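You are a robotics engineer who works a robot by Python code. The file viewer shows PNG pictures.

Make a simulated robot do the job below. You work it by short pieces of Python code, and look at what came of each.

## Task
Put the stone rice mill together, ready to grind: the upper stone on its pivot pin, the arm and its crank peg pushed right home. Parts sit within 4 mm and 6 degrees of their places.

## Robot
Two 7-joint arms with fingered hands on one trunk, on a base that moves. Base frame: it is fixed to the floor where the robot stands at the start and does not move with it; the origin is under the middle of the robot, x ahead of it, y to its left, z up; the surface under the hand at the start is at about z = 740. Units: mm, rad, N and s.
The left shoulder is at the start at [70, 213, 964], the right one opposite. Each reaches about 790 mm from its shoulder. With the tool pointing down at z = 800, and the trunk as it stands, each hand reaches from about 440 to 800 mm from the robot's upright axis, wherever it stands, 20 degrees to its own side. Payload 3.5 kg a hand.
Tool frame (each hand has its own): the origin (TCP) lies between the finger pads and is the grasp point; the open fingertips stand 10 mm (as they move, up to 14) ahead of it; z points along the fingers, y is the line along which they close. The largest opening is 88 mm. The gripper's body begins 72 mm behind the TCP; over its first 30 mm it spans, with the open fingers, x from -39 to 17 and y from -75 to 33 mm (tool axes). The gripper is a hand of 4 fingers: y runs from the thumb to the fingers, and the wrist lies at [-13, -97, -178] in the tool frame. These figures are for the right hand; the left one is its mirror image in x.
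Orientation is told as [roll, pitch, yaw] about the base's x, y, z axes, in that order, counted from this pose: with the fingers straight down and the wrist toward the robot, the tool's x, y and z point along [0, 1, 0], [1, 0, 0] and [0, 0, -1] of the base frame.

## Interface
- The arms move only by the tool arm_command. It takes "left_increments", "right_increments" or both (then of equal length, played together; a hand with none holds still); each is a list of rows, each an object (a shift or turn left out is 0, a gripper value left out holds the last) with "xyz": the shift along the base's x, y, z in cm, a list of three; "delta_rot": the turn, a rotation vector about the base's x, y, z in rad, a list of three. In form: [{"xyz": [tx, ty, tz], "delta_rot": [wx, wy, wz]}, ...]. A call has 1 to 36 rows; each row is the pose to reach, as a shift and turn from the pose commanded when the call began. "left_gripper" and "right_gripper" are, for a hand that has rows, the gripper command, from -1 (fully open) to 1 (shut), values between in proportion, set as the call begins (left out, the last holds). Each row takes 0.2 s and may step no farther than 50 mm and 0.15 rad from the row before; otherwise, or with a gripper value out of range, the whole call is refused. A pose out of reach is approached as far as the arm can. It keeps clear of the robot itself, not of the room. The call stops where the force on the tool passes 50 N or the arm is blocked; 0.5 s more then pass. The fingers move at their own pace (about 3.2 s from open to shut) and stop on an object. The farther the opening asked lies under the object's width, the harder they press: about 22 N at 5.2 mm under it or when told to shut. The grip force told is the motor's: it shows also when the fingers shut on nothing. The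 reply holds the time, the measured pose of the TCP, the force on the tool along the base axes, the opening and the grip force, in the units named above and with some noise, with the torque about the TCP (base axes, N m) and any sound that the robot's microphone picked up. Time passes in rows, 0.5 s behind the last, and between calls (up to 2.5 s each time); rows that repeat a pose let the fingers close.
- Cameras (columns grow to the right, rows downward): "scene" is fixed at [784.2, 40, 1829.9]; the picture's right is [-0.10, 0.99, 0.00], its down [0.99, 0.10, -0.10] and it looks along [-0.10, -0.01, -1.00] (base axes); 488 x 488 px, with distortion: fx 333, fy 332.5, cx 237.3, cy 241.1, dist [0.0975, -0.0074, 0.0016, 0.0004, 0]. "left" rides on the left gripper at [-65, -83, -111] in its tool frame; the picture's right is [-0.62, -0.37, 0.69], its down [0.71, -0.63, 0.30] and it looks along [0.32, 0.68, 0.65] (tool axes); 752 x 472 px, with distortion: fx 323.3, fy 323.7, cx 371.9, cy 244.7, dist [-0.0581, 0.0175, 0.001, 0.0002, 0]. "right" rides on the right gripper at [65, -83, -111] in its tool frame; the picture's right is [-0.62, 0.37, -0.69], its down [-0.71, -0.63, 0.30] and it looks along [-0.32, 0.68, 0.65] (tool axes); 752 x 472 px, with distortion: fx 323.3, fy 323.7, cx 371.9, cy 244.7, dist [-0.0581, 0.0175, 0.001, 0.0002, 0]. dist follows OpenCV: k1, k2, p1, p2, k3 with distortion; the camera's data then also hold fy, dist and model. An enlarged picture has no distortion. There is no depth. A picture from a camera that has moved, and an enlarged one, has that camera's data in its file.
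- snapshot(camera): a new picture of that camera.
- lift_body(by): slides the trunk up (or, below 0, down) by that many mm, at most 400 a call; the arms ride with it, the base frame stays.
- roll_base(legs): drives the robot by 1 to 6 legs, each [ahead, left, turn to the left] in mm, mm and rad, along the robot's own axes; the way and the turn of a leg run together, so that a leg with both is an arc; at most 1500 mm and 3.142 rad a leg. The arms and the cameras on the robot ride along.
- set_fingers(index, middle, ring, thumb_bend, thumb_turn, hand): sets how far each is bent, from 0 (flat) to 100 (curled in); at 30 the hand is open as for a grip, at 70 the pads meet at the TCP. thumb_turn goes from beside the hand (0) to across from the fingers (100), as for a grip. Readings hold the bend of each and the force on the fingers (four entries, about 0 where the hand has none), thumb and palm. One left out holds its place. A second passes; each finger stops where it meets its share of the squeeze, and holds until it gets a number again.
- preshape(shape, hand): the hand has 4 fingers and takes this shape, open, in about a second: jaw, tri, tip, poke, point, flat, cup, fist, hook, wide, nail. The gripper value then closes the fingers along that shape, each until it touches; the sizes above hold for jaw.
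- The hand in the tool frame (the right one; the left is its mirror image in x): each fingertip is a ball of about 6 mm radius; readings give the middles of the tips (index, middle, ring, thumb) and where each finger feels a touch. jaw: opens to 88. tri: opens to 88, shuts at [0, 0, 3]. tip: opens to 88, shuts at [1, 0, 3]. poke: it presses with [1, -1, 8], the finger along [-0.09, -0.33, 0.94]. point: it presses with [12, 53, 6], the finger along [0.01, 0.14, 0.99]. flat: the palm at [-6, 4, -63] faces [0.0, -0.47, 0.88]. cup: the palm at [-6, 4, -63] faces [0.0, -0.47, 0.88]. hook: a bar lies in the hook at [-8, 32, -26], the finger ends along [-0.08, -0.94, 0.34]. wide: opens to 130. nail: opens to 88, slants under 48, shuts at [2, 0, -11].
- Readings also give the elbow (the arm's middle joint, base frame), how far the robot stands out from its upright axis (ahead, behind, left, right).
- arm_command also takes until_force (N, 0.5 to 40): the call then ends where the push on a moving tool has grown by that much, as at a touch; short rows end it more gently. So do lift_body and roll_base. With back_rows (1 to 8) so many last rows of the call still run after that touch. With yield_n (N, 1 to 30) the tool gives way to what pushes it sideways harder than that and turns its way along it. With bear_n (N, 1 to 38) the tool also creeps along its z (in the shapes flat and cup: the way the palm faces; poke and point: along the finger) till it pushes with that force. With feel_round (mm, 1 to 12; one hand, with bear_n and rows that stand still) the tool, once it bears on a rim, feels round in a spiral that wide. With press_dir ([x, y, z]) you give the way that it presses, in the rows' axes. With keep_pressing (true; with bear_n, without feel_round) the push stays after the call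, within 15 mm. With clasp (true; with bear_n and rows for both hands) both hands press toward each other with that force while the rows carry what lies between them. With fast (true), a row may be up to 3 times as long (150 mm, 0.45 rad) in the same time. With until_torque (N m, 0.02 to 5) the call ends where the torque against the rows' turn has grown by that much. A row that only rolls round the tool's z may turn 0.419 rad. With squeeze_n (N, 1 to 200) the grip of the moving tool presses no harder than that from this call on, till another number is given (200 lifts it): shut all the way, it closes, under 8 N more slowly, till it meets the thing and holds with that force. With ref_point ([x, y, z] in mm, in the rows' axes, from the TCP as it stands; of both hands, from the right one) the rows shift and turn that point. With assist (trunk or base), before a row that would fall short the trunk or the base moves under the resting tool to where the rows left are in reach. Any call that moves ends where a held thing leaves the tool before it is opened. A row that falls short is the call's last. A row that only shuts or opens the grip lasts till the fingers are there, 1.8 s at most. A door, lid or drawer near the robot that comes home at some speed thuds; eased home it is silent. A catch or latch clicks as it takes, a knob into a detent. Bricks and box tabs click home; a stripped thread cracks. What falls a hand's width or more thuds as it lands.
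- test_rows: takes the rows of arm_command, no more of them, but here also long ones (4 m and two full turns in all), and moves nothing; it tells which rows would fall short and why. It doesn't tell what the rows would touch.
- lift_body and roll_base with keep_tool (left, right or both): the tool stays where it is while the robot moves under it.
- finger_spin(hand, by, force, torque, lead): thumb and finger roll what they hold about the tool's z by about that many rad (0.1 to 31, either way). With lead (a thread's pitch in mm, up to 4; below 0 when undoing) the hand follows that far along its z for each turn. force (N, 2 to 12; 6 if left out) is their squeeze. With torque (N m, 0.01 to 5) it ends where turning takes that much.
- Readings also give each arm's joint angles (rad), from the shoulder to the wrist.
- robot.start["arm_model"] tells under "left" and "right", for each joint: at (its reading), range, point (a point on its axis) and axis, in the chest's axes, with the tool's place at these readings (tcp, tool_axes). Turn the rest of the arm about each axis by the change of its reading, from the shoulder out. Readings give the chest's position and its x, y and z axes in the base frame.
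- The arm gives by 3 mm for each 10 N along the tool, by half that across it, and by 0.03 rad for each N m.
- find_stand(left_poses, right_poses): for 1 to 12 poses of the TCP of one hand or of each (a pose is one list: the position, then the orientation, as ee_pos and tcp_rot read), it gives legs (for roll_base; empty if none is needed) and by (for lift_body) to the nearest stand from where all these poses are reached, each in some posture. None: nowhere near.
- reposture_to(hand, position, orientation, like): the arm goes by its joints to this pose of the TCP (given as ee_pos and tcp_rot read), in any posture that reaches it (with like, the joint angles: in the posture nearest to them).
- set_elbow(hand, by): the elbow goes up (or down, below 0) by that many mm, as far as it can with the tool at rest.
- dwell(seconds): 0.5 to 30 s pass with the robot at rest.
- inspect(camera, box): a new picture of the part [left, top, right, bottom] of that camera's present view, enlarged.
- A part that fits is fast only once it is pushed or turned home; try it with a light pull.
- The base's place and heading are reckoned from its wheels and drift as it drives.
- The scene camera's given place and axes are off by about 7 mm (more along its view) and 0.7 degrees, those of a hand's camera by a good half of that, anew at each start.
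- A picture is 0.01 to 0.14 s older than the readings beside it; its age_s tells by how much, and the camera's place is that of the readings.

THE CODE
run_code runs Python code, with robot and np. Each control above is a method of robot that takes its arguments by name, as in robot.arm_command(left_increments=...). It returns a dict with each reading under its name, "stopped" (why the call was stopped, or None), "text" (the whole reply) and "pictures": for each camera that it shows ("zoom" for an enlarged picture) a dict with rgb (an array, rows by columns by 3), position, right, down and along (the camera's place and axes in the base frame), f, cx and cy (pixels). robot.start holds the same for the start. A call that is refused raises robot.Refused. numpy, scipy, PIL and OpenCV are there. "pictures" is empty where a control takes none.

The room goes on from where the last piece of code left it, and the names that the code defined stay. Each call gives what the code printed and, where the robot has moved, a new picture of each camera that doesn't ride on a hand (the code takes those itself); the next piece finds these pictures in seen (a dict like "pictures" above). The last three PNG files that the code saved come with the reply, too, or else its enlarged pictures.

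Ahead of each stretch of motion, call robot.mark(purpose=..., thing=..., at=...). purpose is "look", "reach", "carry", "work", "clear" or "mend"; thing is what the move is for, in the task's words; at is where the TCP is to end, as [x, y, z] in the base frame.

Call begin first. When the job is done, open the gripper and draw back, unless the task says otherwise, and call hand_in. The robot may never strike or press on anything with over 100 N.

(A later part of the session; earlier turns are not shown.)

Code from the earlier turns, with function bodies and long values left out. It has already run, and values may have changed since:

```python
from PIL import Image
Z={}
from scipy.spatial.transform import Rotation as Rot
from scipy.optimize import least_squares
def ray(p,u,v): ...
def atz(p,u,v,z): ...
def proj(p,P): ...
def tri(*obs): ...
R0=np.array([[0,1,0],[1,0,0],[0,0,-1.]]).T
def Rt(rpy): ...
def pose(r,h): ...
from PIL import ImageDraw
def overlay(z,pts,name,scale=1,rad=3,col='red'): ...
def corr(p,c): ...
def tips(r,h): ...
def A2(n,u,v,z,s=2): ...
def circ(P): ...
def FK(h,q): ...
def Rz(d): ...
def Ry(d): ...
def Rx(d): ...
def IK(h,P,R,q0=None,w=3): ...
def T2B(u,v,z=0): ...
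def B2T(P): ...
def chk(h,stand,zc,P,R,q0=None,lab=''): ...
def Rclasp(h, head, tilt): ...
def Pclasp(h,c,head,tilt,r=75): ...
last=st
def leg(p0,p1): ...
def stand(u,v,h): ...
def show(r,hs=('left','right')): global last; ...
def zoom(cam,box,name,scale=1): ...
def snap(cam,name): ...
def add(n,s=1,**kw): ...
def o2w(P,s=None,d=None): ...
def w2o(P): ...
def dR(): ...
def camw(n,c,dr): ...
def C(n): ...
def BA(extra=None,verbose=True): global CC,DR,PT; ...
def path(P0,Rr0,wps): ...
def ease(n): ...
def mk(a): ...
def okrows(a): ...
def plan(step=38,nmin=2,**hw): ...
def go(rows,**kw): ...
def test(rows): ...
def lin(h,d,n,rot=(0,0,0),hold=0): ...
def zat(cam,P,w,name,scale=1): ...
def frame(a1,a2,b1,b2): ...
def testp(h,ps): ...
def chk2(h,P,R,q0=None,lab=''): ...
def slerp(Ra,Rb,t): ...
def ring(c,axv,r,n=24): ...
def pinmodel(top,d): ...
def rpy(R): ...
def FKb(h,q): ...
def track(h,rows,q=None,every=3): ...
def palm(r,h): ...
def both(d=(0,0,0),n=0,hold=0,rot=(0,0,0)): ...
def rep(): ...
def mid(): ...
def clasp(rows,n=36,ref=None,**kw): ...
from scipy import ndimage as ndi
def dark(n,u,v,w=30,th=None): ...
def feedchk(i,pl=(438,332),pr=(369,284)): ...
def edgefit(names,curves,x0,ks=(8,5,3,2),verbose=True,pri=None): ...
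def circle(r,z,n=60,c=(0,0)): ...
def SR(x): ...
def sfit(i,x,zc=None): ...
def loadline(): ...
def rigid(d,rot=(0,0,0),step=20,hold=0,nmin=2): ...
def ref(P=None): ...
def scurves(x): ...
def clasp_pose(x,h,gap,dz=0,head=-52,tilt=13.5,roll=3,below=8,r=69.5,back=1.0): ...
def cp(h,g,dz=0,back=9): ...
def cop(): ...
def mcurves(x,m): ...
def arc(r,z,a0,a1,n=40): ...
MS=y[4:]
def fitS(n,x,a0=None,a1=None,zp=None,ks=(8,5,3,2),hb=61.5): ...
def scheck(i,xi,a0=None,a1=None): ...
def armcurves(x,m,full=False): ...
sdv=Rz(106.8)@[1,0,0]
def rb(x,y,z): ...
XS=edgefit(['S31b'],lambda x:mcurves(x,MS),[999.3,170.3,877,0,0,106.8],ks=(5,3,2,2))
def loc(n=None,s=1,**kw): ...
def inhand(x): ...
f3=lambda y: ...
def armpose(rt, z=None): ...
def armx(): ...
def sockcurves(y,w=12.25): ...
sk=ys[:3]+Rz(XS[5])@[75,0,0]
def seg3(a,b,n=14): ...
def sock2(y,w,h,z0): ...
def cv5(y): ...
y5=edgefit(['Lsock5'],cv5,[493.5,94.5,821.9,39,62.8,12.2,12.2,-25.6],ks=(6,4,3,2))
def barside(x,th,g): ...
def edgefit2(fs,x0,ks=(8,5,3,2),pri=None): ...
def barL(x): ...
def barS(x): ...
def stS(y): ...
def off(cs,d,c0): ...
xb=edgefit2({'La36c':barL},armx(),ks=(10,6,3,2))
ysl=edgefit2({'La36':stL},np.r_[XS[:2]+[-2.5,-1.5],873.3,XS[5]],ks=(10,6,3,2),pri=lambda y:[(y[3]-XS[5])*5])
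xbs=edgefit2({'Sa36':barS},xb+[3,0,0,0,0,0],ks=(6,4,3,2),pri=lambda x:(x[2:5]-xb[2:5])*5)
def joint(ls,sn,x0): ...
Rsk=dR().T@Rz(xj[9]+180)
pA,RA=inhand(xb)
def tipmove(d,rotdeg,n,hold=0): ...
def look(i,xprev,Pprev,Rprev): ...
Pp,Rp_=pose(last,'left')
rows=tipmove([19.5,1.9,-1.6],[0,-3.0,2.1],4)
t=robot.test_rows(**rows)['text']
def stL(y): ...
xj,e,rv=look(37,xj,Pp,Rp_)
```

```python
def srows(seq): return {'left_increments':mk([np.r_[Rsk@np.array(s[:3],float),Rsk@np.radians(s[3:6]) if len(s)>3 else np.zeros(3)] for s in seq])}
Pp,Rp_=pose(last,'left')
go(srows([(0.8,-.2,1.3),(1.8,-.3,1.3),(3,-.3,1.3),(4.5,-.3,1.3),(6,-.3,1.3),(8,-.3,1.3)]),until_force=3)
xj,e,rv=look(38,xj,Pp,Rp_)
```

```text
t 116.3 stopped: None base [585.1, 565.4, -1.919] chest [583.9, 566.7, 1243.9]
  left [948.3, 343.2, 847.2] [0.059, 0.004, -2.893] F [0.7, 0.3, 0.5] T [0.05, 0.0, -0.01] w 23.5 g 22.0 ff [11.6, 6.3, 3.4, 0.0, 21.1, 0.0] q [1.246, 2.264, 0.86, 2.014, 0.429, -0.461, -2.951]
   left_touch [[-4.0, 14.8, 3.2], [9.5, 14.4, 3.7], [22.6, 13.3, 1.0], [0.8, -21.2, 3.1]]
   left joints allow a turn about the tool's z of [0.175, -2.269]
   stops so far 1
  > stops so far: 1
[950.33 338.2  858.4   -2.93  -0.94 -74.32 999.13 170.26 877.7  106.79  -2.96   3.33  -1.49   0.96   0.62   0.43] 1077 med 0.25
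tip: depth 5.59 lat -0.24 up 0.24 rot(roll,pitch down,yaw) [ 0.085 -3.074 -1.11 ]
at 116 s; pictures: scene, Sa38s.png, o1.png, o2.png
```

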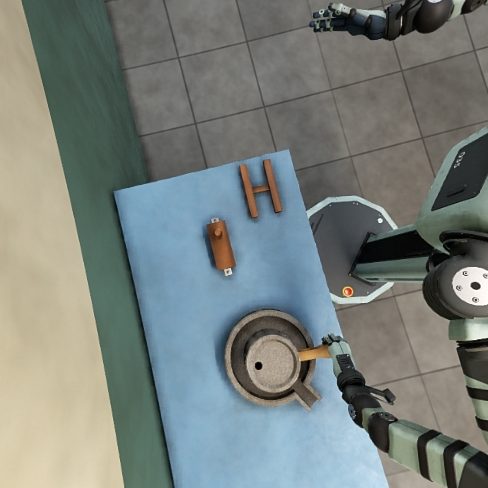

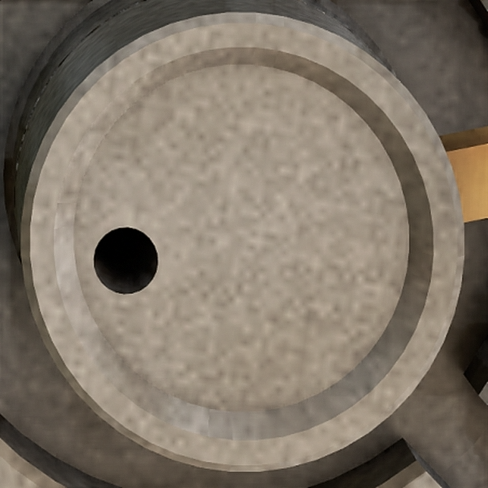

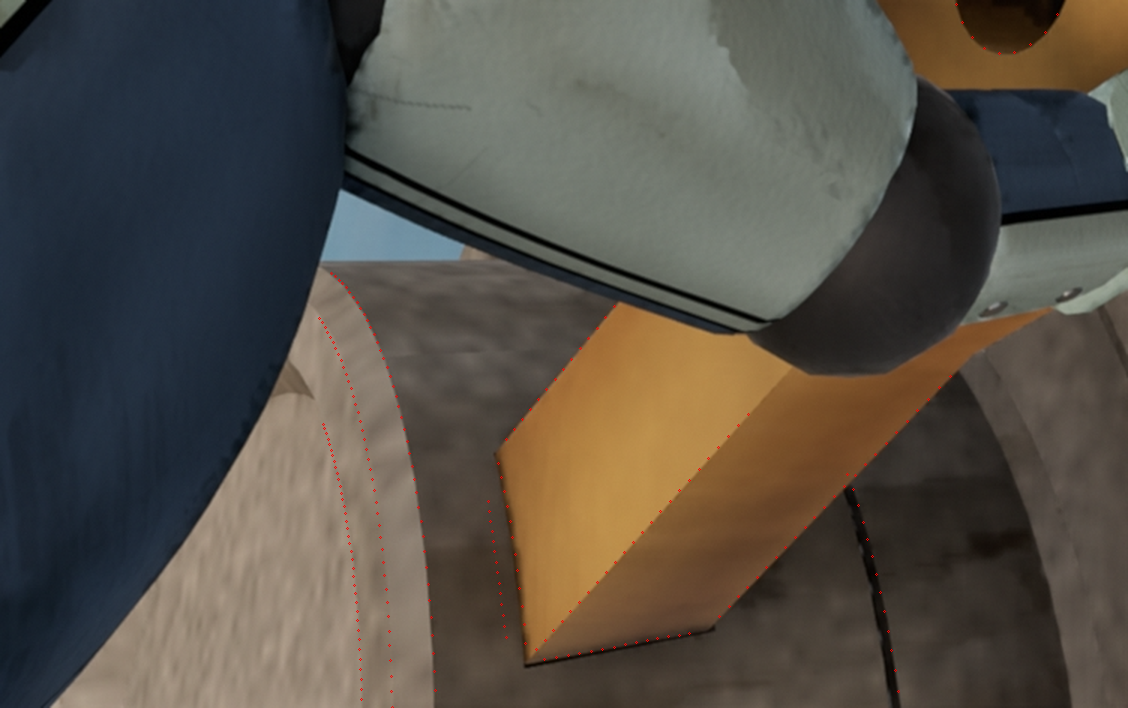

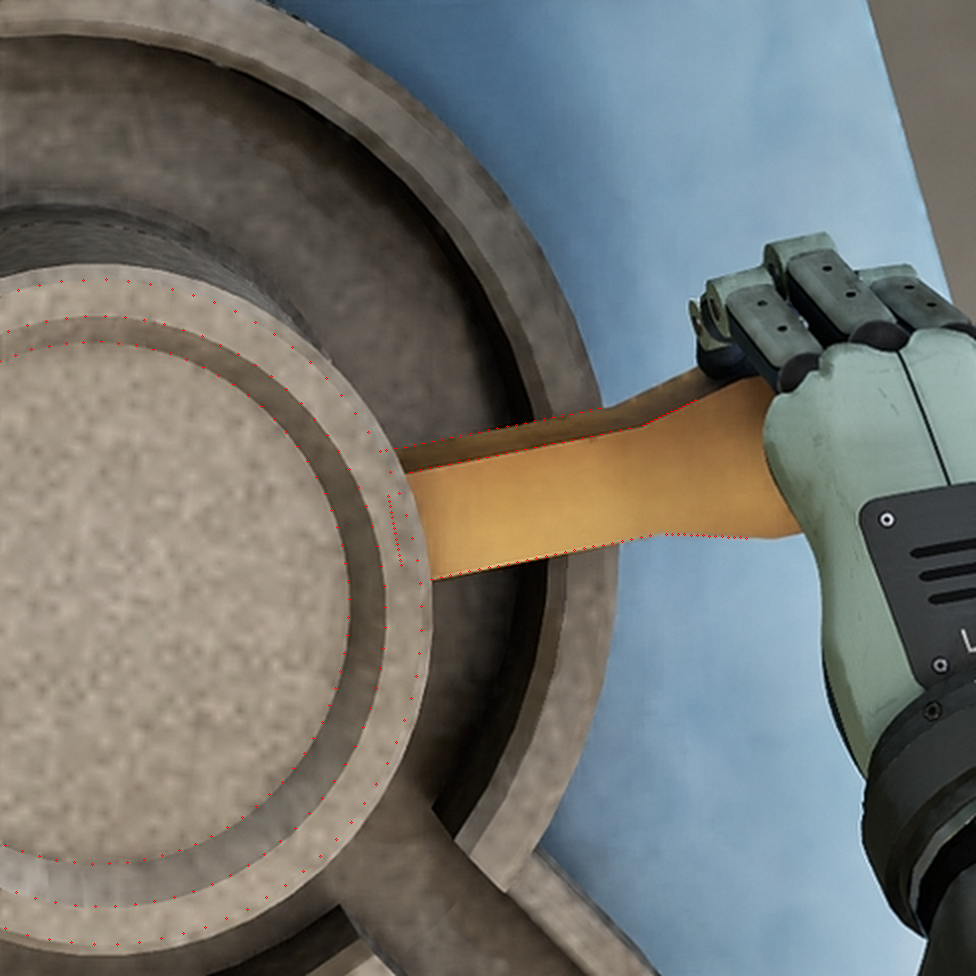

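```python
Pin0=np.array(last['left_ee_pos']);D0=5.6
def depth(): 
    F=np.array(last.get('left_mean force',last['left_wrist_force']));d=Rsk.T@(np.array(last['left_ee_pos'])-Pin0)
    print('hand depth',(d+[D0,0,0]).round(1),'F',(Rsk.T@F).round(1),'T',(Rsk.T@np.array(last['left_torque'])).round(2),last['left_fingertips'])
r0=tipmove([2,0,-0.2],[0,2.0,0.8],2)['left_increments']
l=np.r_[np.array(r0[-1]['xyz'])*10,r0[-1]['delta_rot']]
rows={'left_increments':r0+mk([l+np.r_[Rsk@[d,0,0],0,0,0] for d in [4,8,12,16,20,23,26,28,30,32,34,36]])}
t=robot.test_rows(**rows)['text'];print(t);assert t.startswith('every')
robot.mark(purpose='work',thing='arm',at=(Pin0+Rsk@[31,0,3]).tolist())
go(rows,until_force=10);depth()
def barS2(x):
    R=SR(x);cs=[seg3([45,-12,0],[66,-12,0],12),seg3([45,12,0],[66,12,0],12),seg3([45,-12,-24],[66,-12,-24],12),seg3([22,17.52,0],[45,12,0]),seg3([30,-15.6,0],[45,-12,0])]
    return [c@R.T+x[:3] for c in cs]
def barL2(x):
    R=SR(x);cs=[seg3([52,12,0],[66,12,0],12),seg3([47,12,-24],[66,12,-24],12),circle(8.15,0,24),seg3([-13,-18,0],[19,-18,0]),seg3([-20,-10,0],[-20,10,0]),seg3([-20,-10,-24],[-20,10,-24])]
    return [c@R.T+x[:3] for c in cs]
def sdepth(i,d0):
    zat('scene',sk+sdv*20,70,'Sa%d'%i);zat('scene',[1000,170,875],60,'Sa%ds'%i)
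    xs_=edgefit(['Sa%ds'%i],lambda x:mcurves(x,MS),XS,ks=(6,3,2,2))
    def bx(y): return np.r_[xs_[:3]+Rz(xs_[5])@[75+105-y[0],y[1],-13.9],0,0,xs_[5]+180+y[2]]
    y=edgefit2({'Sa%d'%i:lambda y:barS2(bx(y))},[d0,0,0],ks=(5,3,2,2));print('depth by picture',y)
    zoom('left',[190,245,550,472],'La%dc'%i,1.5)
    overlay(C('Sa%d'%i),np.vstack(barS2(bx(y))),'o2',2,1.0);return y,xs_
y,xs_=sdepth(39,D0+(Rsk.T@(np.array(last['left_ee_pos'])-Pin0))[0])
```

```text
every row is in reach
left fingertips at the last pose, as now bent (base frame): [[938.0, 307.0, 847.0], [942.0, 292.0, 848.0], [946.0, 279.0, 850.0], [980.0, 313.0, 847.0]]
t 119.4 stopped: None base [585.1, 565.4, -1.919] chest [584.0, 567.0, 1243.7]
  left [956.6, 310.4, 851.9] [0.02, 0.0, -2.884] F [-0.7, 4.5, -1.1] T [0.07, 0.0, -0.04] w 23.5 g 22.3 ff [11.7, 6.2, 3.2, 0.0, 21.3, 0.1] q [1.251, 2.175, 0.948, 1.941, 0.478, -0.508, -2.848]
   left_touch [[-4.7, 15.4, 2.7], [9.7, 15.4, 3.1], [22.4, 14.1, 0.8], [-1.1, -21.0, 3.2]]
   left joints allow a turn about the tool's z of [0.349, -2.269]
   stops so far 1
  > stops so far: 1
hand depth [39.4 -1.5  4.7] F [-4.5  0.6 -1.1] T [ 0.02  0.07 -0.04] [[-5.7, 18.2, 2.4], [9.2, 18.6, 3.2], [24.2, 17.9, 1.1], [-0.6, -23.5, 3.4]]
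[999.3  170.4  876.71  -0.06  -0.36 106.78] 345 med 0.01
[39.3   0.28  0.1 ] 64 med 0.0
depth by picture [39.3    0.282  0.102]
at 119 s; pictures: scene, Sa39s.png, La39c.png, o2.png
```

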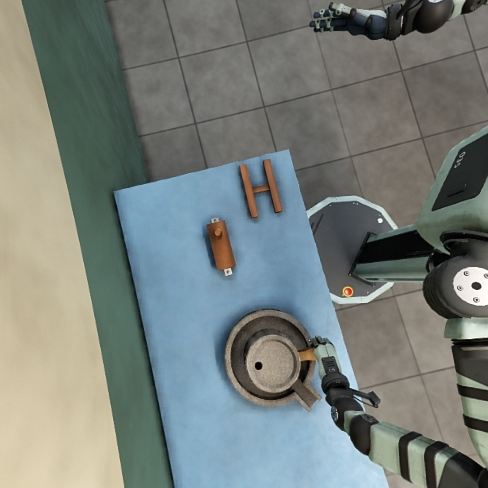

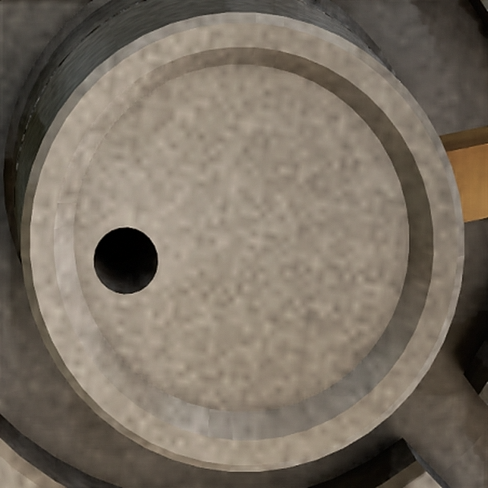

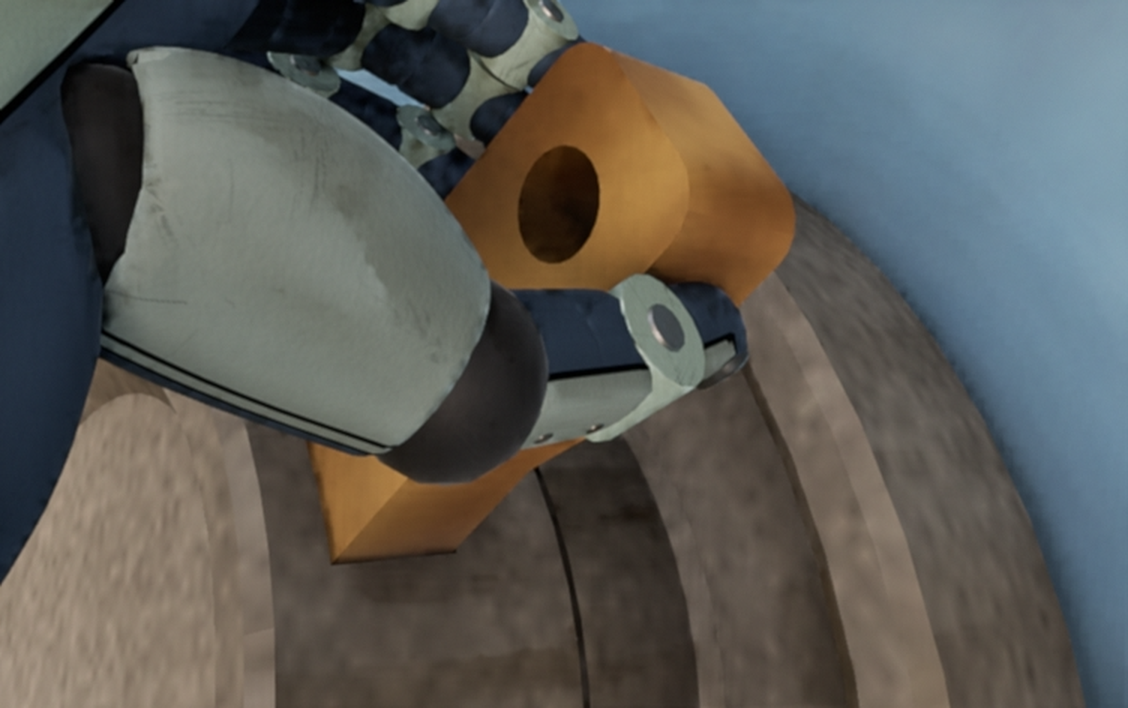

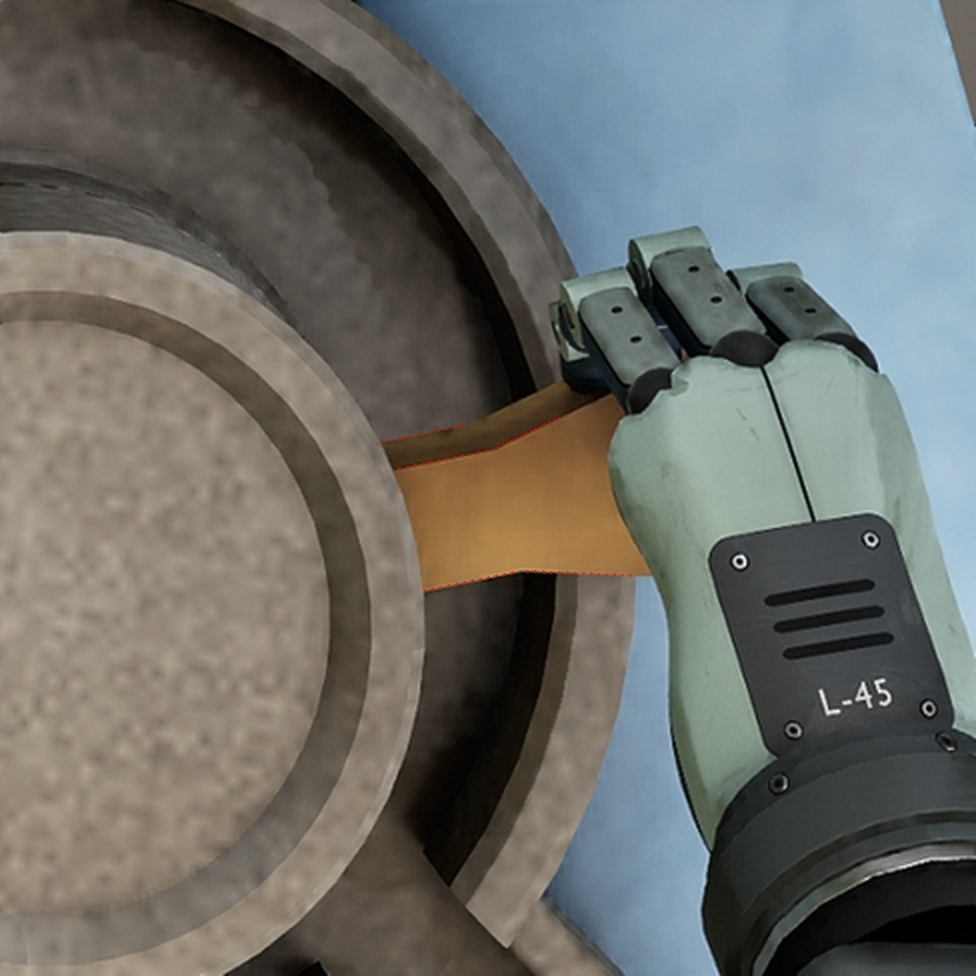

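```python
go(srows([(d,0,0) for d in [1.5,3,4.5,6,7.5,9,10.5,12]]),until_force=17);depth();print(last['text'][-400:])
y,xs_=sdepth(40,40.5)
```

```text
t 121.5 stopped: None base [585.1, 565.5, -1.919] chest [582.8, 569.2, 1244.2]
  left [957.9, 305.9, 850.6] [0.009, 0.001, -2.886] F [-5.8, 14.5, -0.2] T [0.05, 0.06, -0.03] w 23.6 g 21.9 ff [13.0, 6.3, 2.7, 0.0, 21.3, 0.0] q [1.253, 2.15, 0.958, 1.918, 0.492, -0.52, -2.833]
   left_touch [[-6.9, 14.8, 3.0], [9.3, 14.6, 2.9], [22.0, 12.4, 0.2], [-1.6, -20.7, 3.0]]
   left joints allow a turn about the tool's z of [0.349, -2.269]
   stops so far 1
  > stops so far: 1
hand depth [44.1 -1.5  3.4] F [-15.6  -1.4  -0.2] T [-0.04  0.07 -0.03] [[-6.9, 18.6, 3.7], [9.2, 18.6, 3.2], [24.0, 16.3, 0.2], [-2.3, -24.1, 2.7]]
6, -0.096, 0.356, -0.056]
right_elbow: [74.8, 656.9, 1233.9]
left joints allow a turn about the tool's z of: [0.349, -2.269]
trunk travel left (down, up): [-806.0, 34.0]
robot x, y, heading: [585.1, 565.5, -1.919]
stands out: [530.0, 265.0, 585.0, 576.0]
chest position: [582.8, 569.2, 1244.2]
chest axes: [[-0.3423, -0.9396, 0.0016], [0.9396, -0.3423, 0.0015], [-0.0009, 0.002, 1.0]]
stops so far: 1
[999.78 168.89 876.74  -0.04  -0.38 106.9 ] 342 med 0.02
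[39.48 -0.29 -0.16] 64 med 0.01
depth by picture [39.477 -0.294 -0.16 ]
at 121 s; pictures: scene, Sa40s.png, La40c.png, o2.png
```

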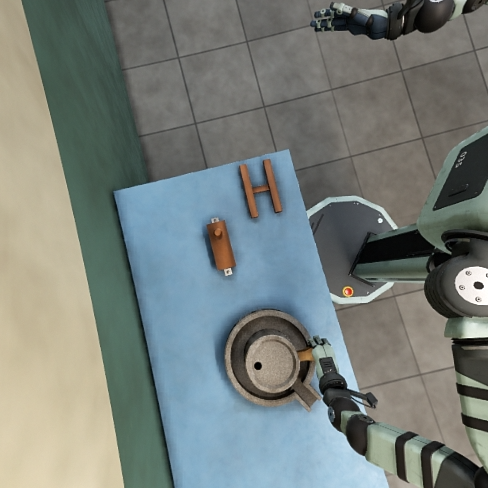

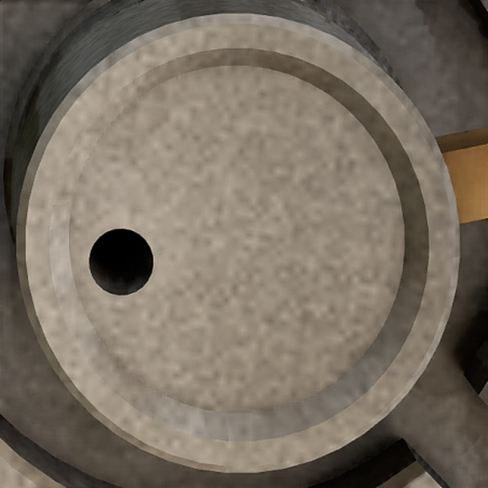

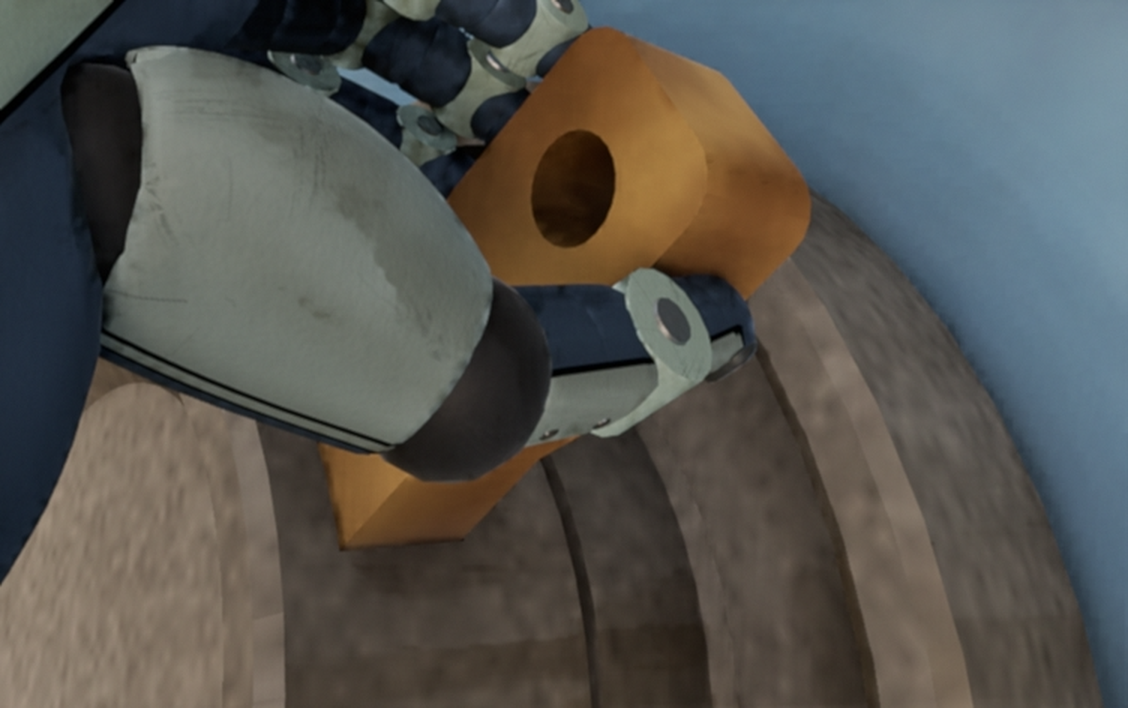

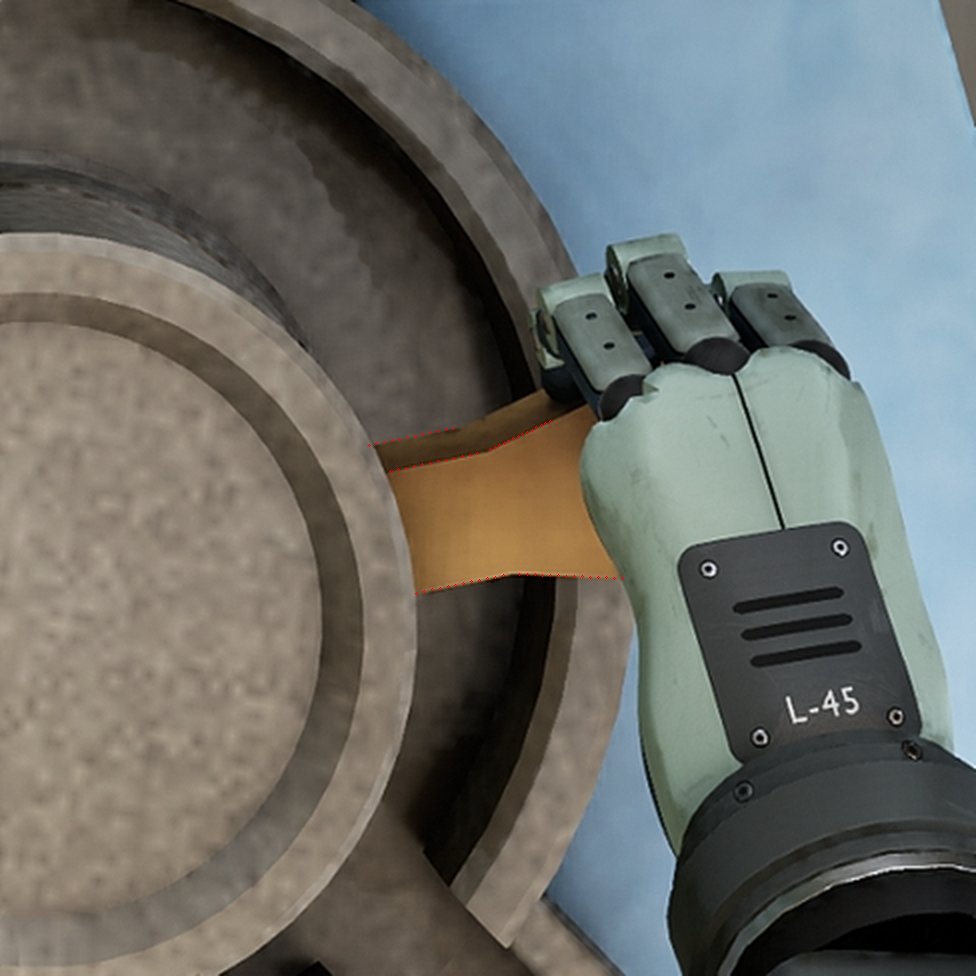

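```python
for d in [36,38,40,42,45]: print(d,proj(C('Lsock5'),y5[:3]+Rz(y5[3])@[75-d,12.25,-25.9-12.3])[0]*1.5+.25)
im=np.clip((Z['Lsock5']['rgb'][215:360,305:440].astype(float)/255)**.5*400,0,255).astype(np.uint8)
im=Image.fromarray(im).resize((135*6,145*6),Image.BICUBIC);dd=ImageDraw.Draw(im)
for d,c in [(35,'red'),(40,'lime'),(45,'blue')]:
    for u,v in proj(C('Lsock5'),y5[:3]+np.vstack([seg3([75-d,12.25,-38.2],[75-d,-5,-38.2],6),seg3([75-d,12.25,-38.2],[75-d,12.25,-20],6)])@Rz(y5[3]).T):
        u=(u-305+.5)*6;v=(v-215+.5)*6;dd.ellipse([u-2,v-2,u+2,v+2],outline=c)
go(srows([(-d,0,0) for d in [4,8,12,15,17.5,17.5,17.5]]));depth()
y,xs_=sdepth(41,38.5);im.save('o1.png')
```

```text
36 [578.801 415.571]
38 [575.838 417.45 ]
40 [572.911 419.305]
42 [570.021 421.137]
45 [565.753 423.842]
t 123.9 stopped: None base [585.1, 565.4, -1.919] chest [586.4, 565.5, 1244.1]
  left [956.0, 311.7, 850.7] [0.025, -0.001, -2.879] F [0.9, 0.2, -0.3] T [0.03, 0.0, 0.15] w 23.5 g 21.9 ff [12.6, 6.2, 3.7, 0.1, 23.4, 0.0] q [1.246, 2.183, 0.942, 1.953, 0.468, -0.501, -2.85]
   left_mean force [1.13, -0.04, -0.58]
   left_touch [[-6.8, 15.8, 2.6], [9.9, 15.5, 3.3], [22.8, 13.5, -0.3], [0.4, -21.2, 2.8]]
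   right_mean force [0.11, 0.04, -0.17]
   left joints allow a turn about the tool's z of [0.349, -2.269]
   stops so far 1
  > stops so far: 1
hand depth [38.  -1.7  3.5] F [ 0.4  1.1 -0.6] T [0.01 0.03 0.15] [[-6.9, 18.6, 3.7], [10.4, 18.3, 3.2], [23.2, 17.2, -0.5], [0.0, -24.3, 2.9]]
[999.77 168.91 876.78  -0.06  -0.36 106.91] 341 med 0.01
[35.52  0.07 -0.08] 64 med 0.01
depth by picture [35.523  0.069 -0.079]
at 124 s; pictures: scene, La41c.png, o2.png, o1.png
```

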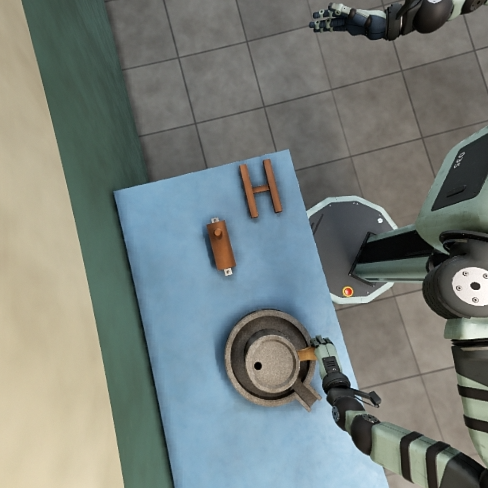

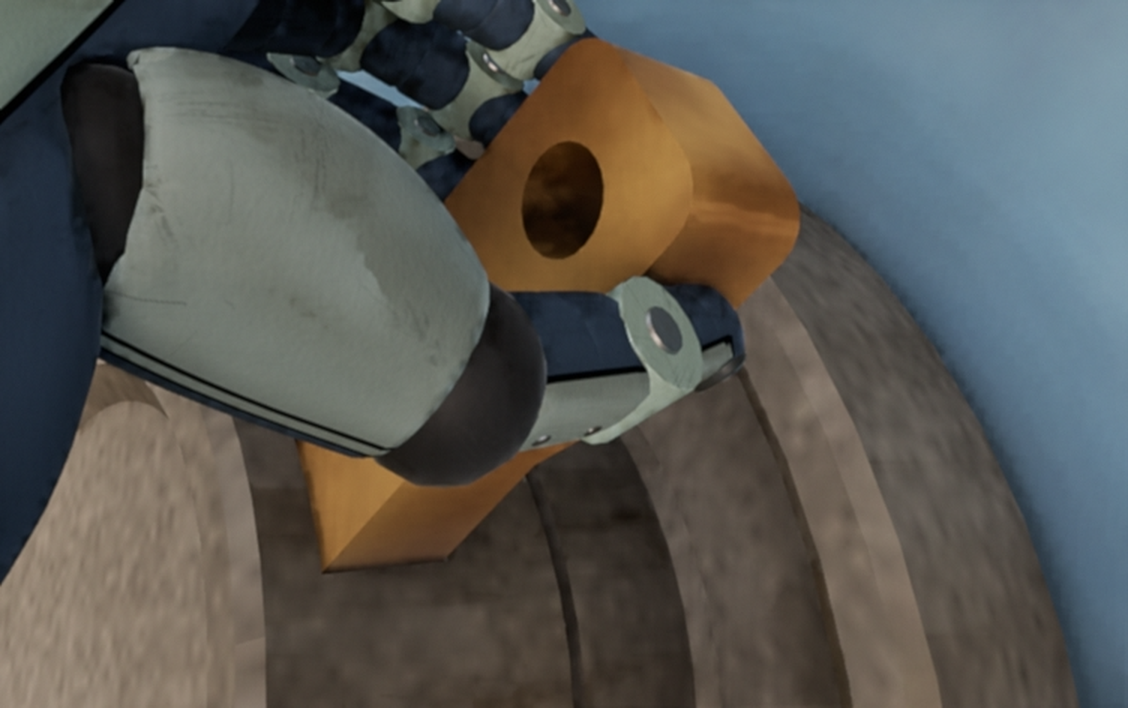

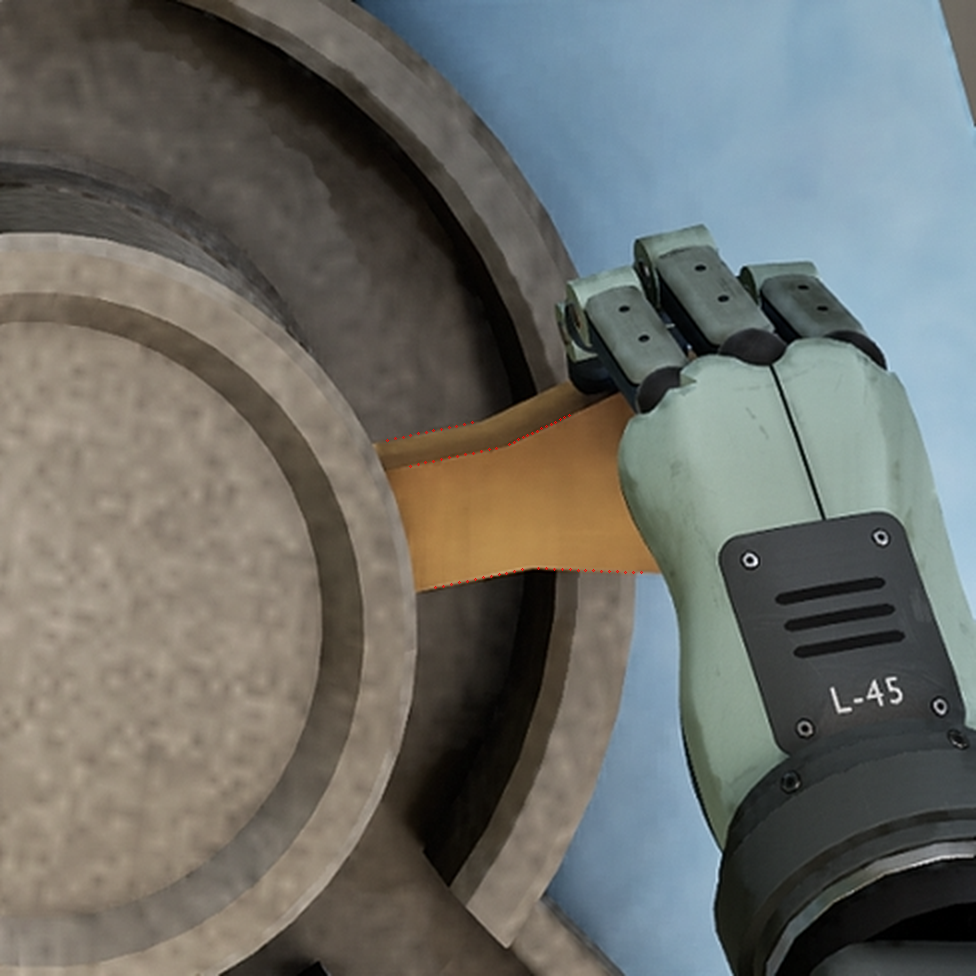

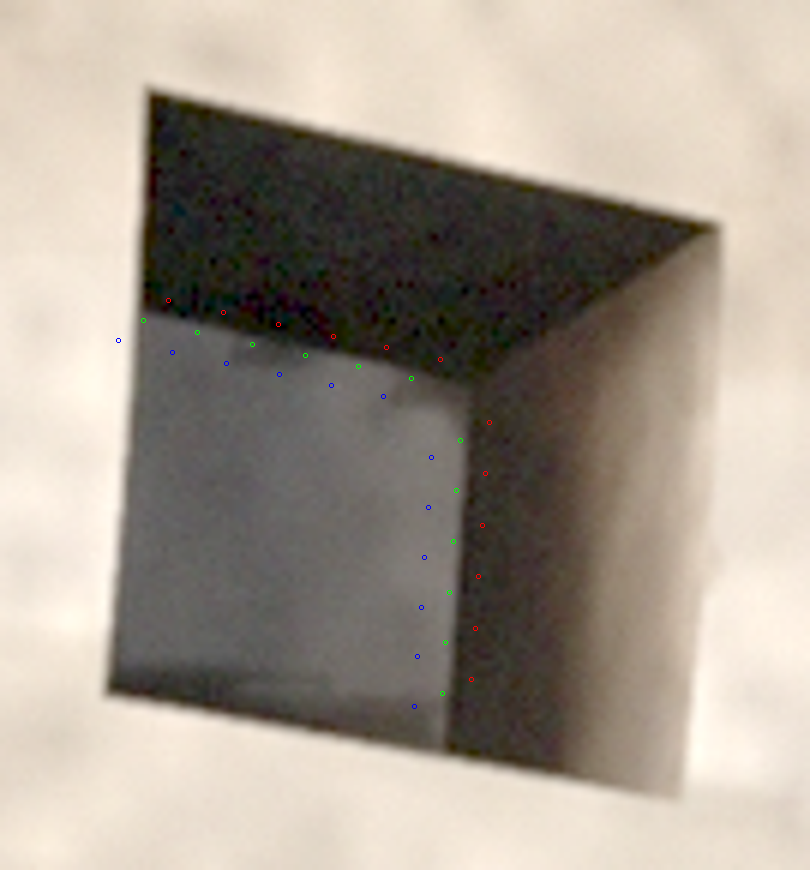

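```python
go(srows([(d,0,0) for d in [4,8,12,16,19,22,24,26,28]]),until_force=26);depth()
y,xs_=sdepth(42,39.5)
```

```text
t 126.2 stopped: None base [585.1, 565.4, -1.919] chest [583.3, 568.2, 1243.8]
  left [960.7, 292.7, 851.2] [0.011, 0.001, -2.884] F [-3.4, 11.6, 0.7] T [0.05, 0.03, -0.05] w 23.3 g 22.2 ff [13.3, 6.7, 1.6, 0.0, 22.9, 0.0] q [1.253, 2.126, 0.979, 1.897, 0.492, -0.531, -2.813]
   left_touch [[-6.2, 16.2, 4.3], [7.0, 15.2, 3.5], [21.4, 11.0, -0.2], [-5.3, -20.6, 3.0]]
   left joints allow a turn about the tool's z of [0.349, -2.269]
   stops so far 1
  > stops so far: 1
hand depth [57.5 -2.6  4. ] F [-12.1   0.1   0.7] T [-0.01  0.06 -0.05] [[-7.0, 18.3, 3.7], [8.5, 17.9, 2.9], [22.8, 14.4, 0.4], [-5.9, -23.0, 2.7]]
[999.79 168.88 876.76  -0.1   -0.39 106.87] 345 med 0.01
[39.63  1.32  0.89] 60 med 0.25
depth by picture [39.628  1.315  0.886]
at 126 s; pictures: scene, Sa42s.png, La42c.png, o2.png
```

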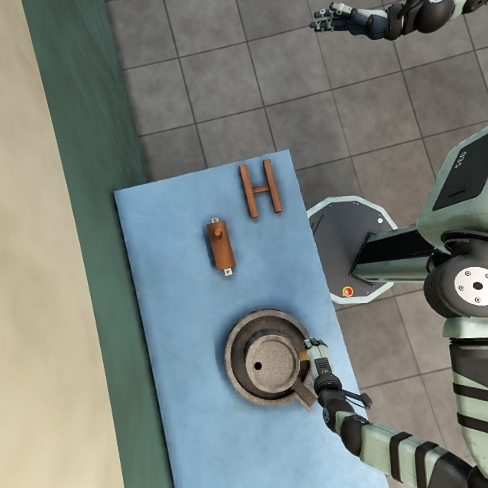

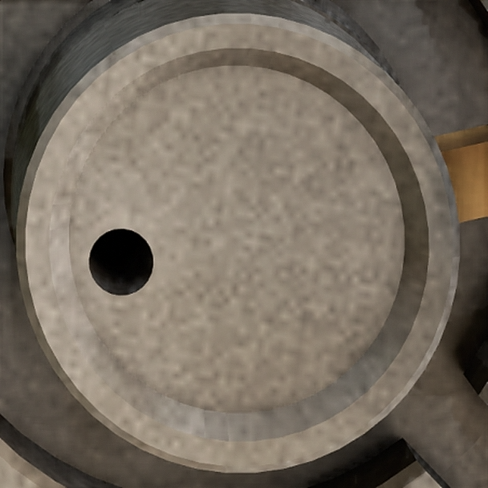

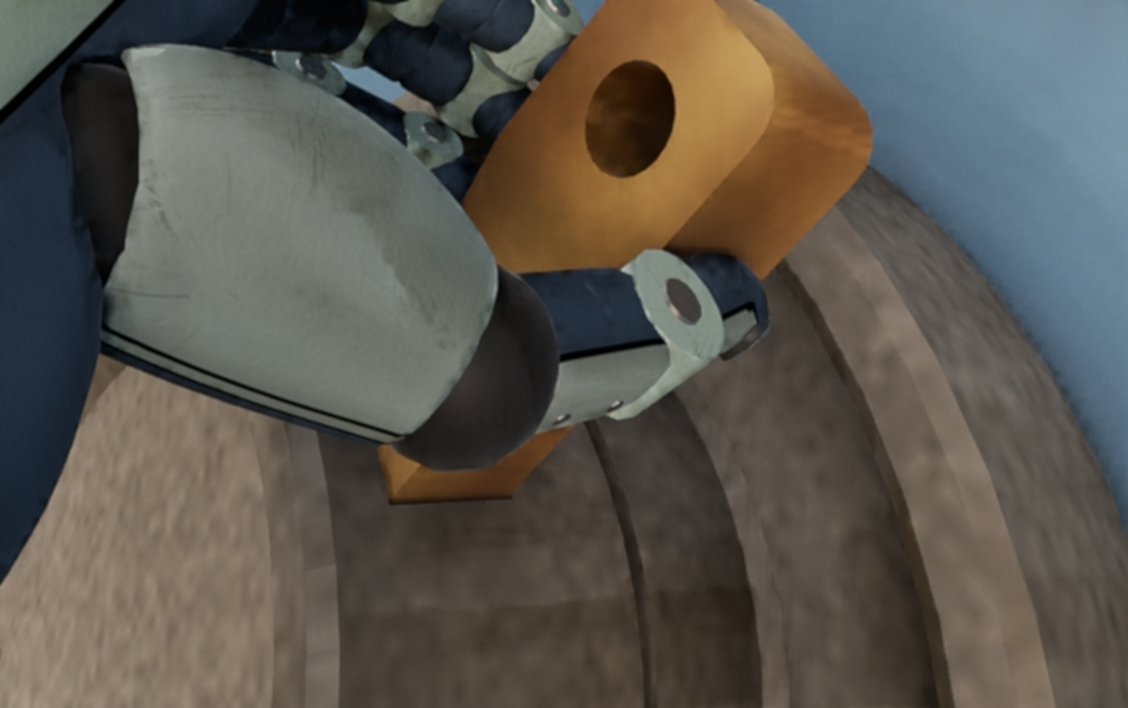

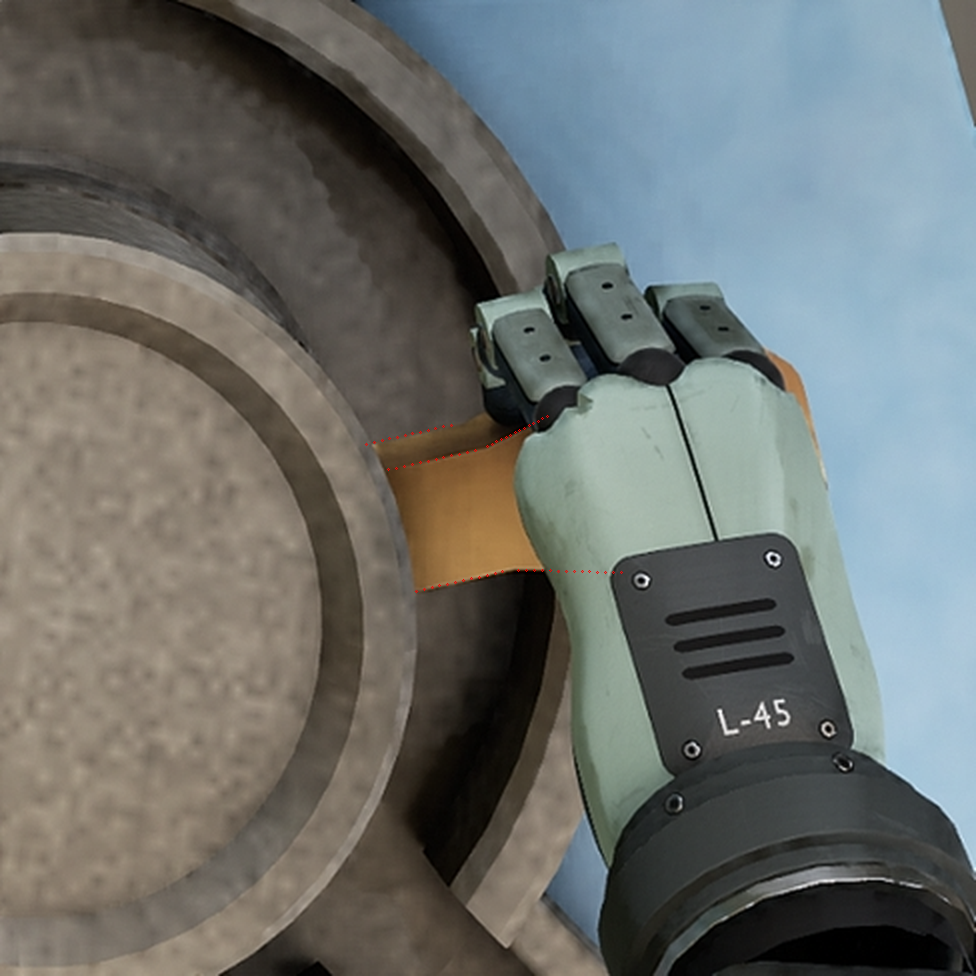

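```python
robot.mark(purpose='clear',thing='arm',at=[958,300,930])
go(srows([(-4,0,0),(-8,0,0),(-8,0,0),(-8,0,0)]),left_gripper=-0.3);depth()
P0,Rn=pose(last,'left')
Rq=dR().T@Rz(-110)@R0
Gq=w2o(PT['peg'])+[0,0,-22]
rows=plan(left=[(P0+[-2,4,50],Rn),(np.array([850,190,935]),slerp(Rn,Rq,.3)),(Gq+[0,0,62],Rq)],step=42)
t=robot.test_rows(**rows)['text'];print(t)
if t.startswith('every') and last['left_gripper_width']>45:
    robot.mark(purpose='reach',thing='crank peg',at=Gq.tolist())
    go(rows)
    r=robot.preshape(shape='tri',hand='left');show(r,['left'])
    zat('scene',sk+sdv*30,70,'Sa43',2)
    zat('left',PT['peg']-[0,0,40],300,'Lq43');overlay(C('Lq43'),np.vstack([[PT[k] for k in PT]]),'Lq43',1.5)
```

```text
t 127.5 stopped: None base [585.2, 565.3, -1.919] chest [585.0, 565.9, 1244.2]
  left [961.3, 291.9, 850.2] [0.023, 0.0, -2.886] F [-0.1, 0.7, -0.1] T [0.0, -0.01, -0.03] w 54.5 g 0.1 ff [0.0, 0.0, 0.1, 0.1, 0.0, 0.0] q [1.253, 2.138, 0.97, 1.909, 0.476, -0.52, -2.824]
   left_mean force [0.2, 0.05, -0.23]
   right_mean force [-0.13, 0.22, -0.03]
   left joints allow a turn about the tool's z of [0.349, -2.269]
   stops so far 1
  > stops so far: 1
hand depth [58.5 -2.3  3. ] F [ 0.   0.2 -0.2] T [ 0.01 -0.   -0.03] [[-6.4, 33.8, 3.9], [8.9, 33.9, 3.6], [22.6, 33.1, 0.1], [-1.0, -34.7, 2.2]]
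every row is in reach
left fingertips at the last pose, as now bent (base frame): [[642.0, -47.0, 892.0], [656.0, -52.0, 893.0], [669.0, -55.0, 896.0], [669.0, 17.0, 894.0]]
t 131.6 stopped: None base [585.1, 565.4, -1.919] chest [583.6, 564.9, 1243.2]
  left [657.8, -16.7, 897.6] [-0.003, 0.0, -1.914] F [-0.4, 0.2, -0.7] T [0.02, 0.02, 0.03] w 57.5 g 0.0 ff [0.0, 0.0, 0.0, 0.0, 0.0, 0.1] q [1.396, 1.033, 1.384, 1.831, 0.73, 0.59, -0.99]
   left joints allow a turn about the tool's z of [4.014, -2.094]
   stops so far 1
  > stops so far: 1
t 132.5 stopped: None base [585.1, 565.4, -1.919] chest [583.6, 564.9, 1243.2]
  left [659.0, -17.4, 897.2] [-0.003, 0.0, -1.914] F [0.4, 0.2, -0.2] T [-0.02, -0.01, 0.02] w 87.1 g 0.0 ff [0.0, 0.0, 0.0, 0.0, 0.1, 0.0] q [1.398, 1.033, 1.384, 1.829, 0.728, 0.586, -0.993]
   stops so far 1
  > stops so far: 1
at 133 s; pictures: scene, Sa43.png, Lq43.png
```

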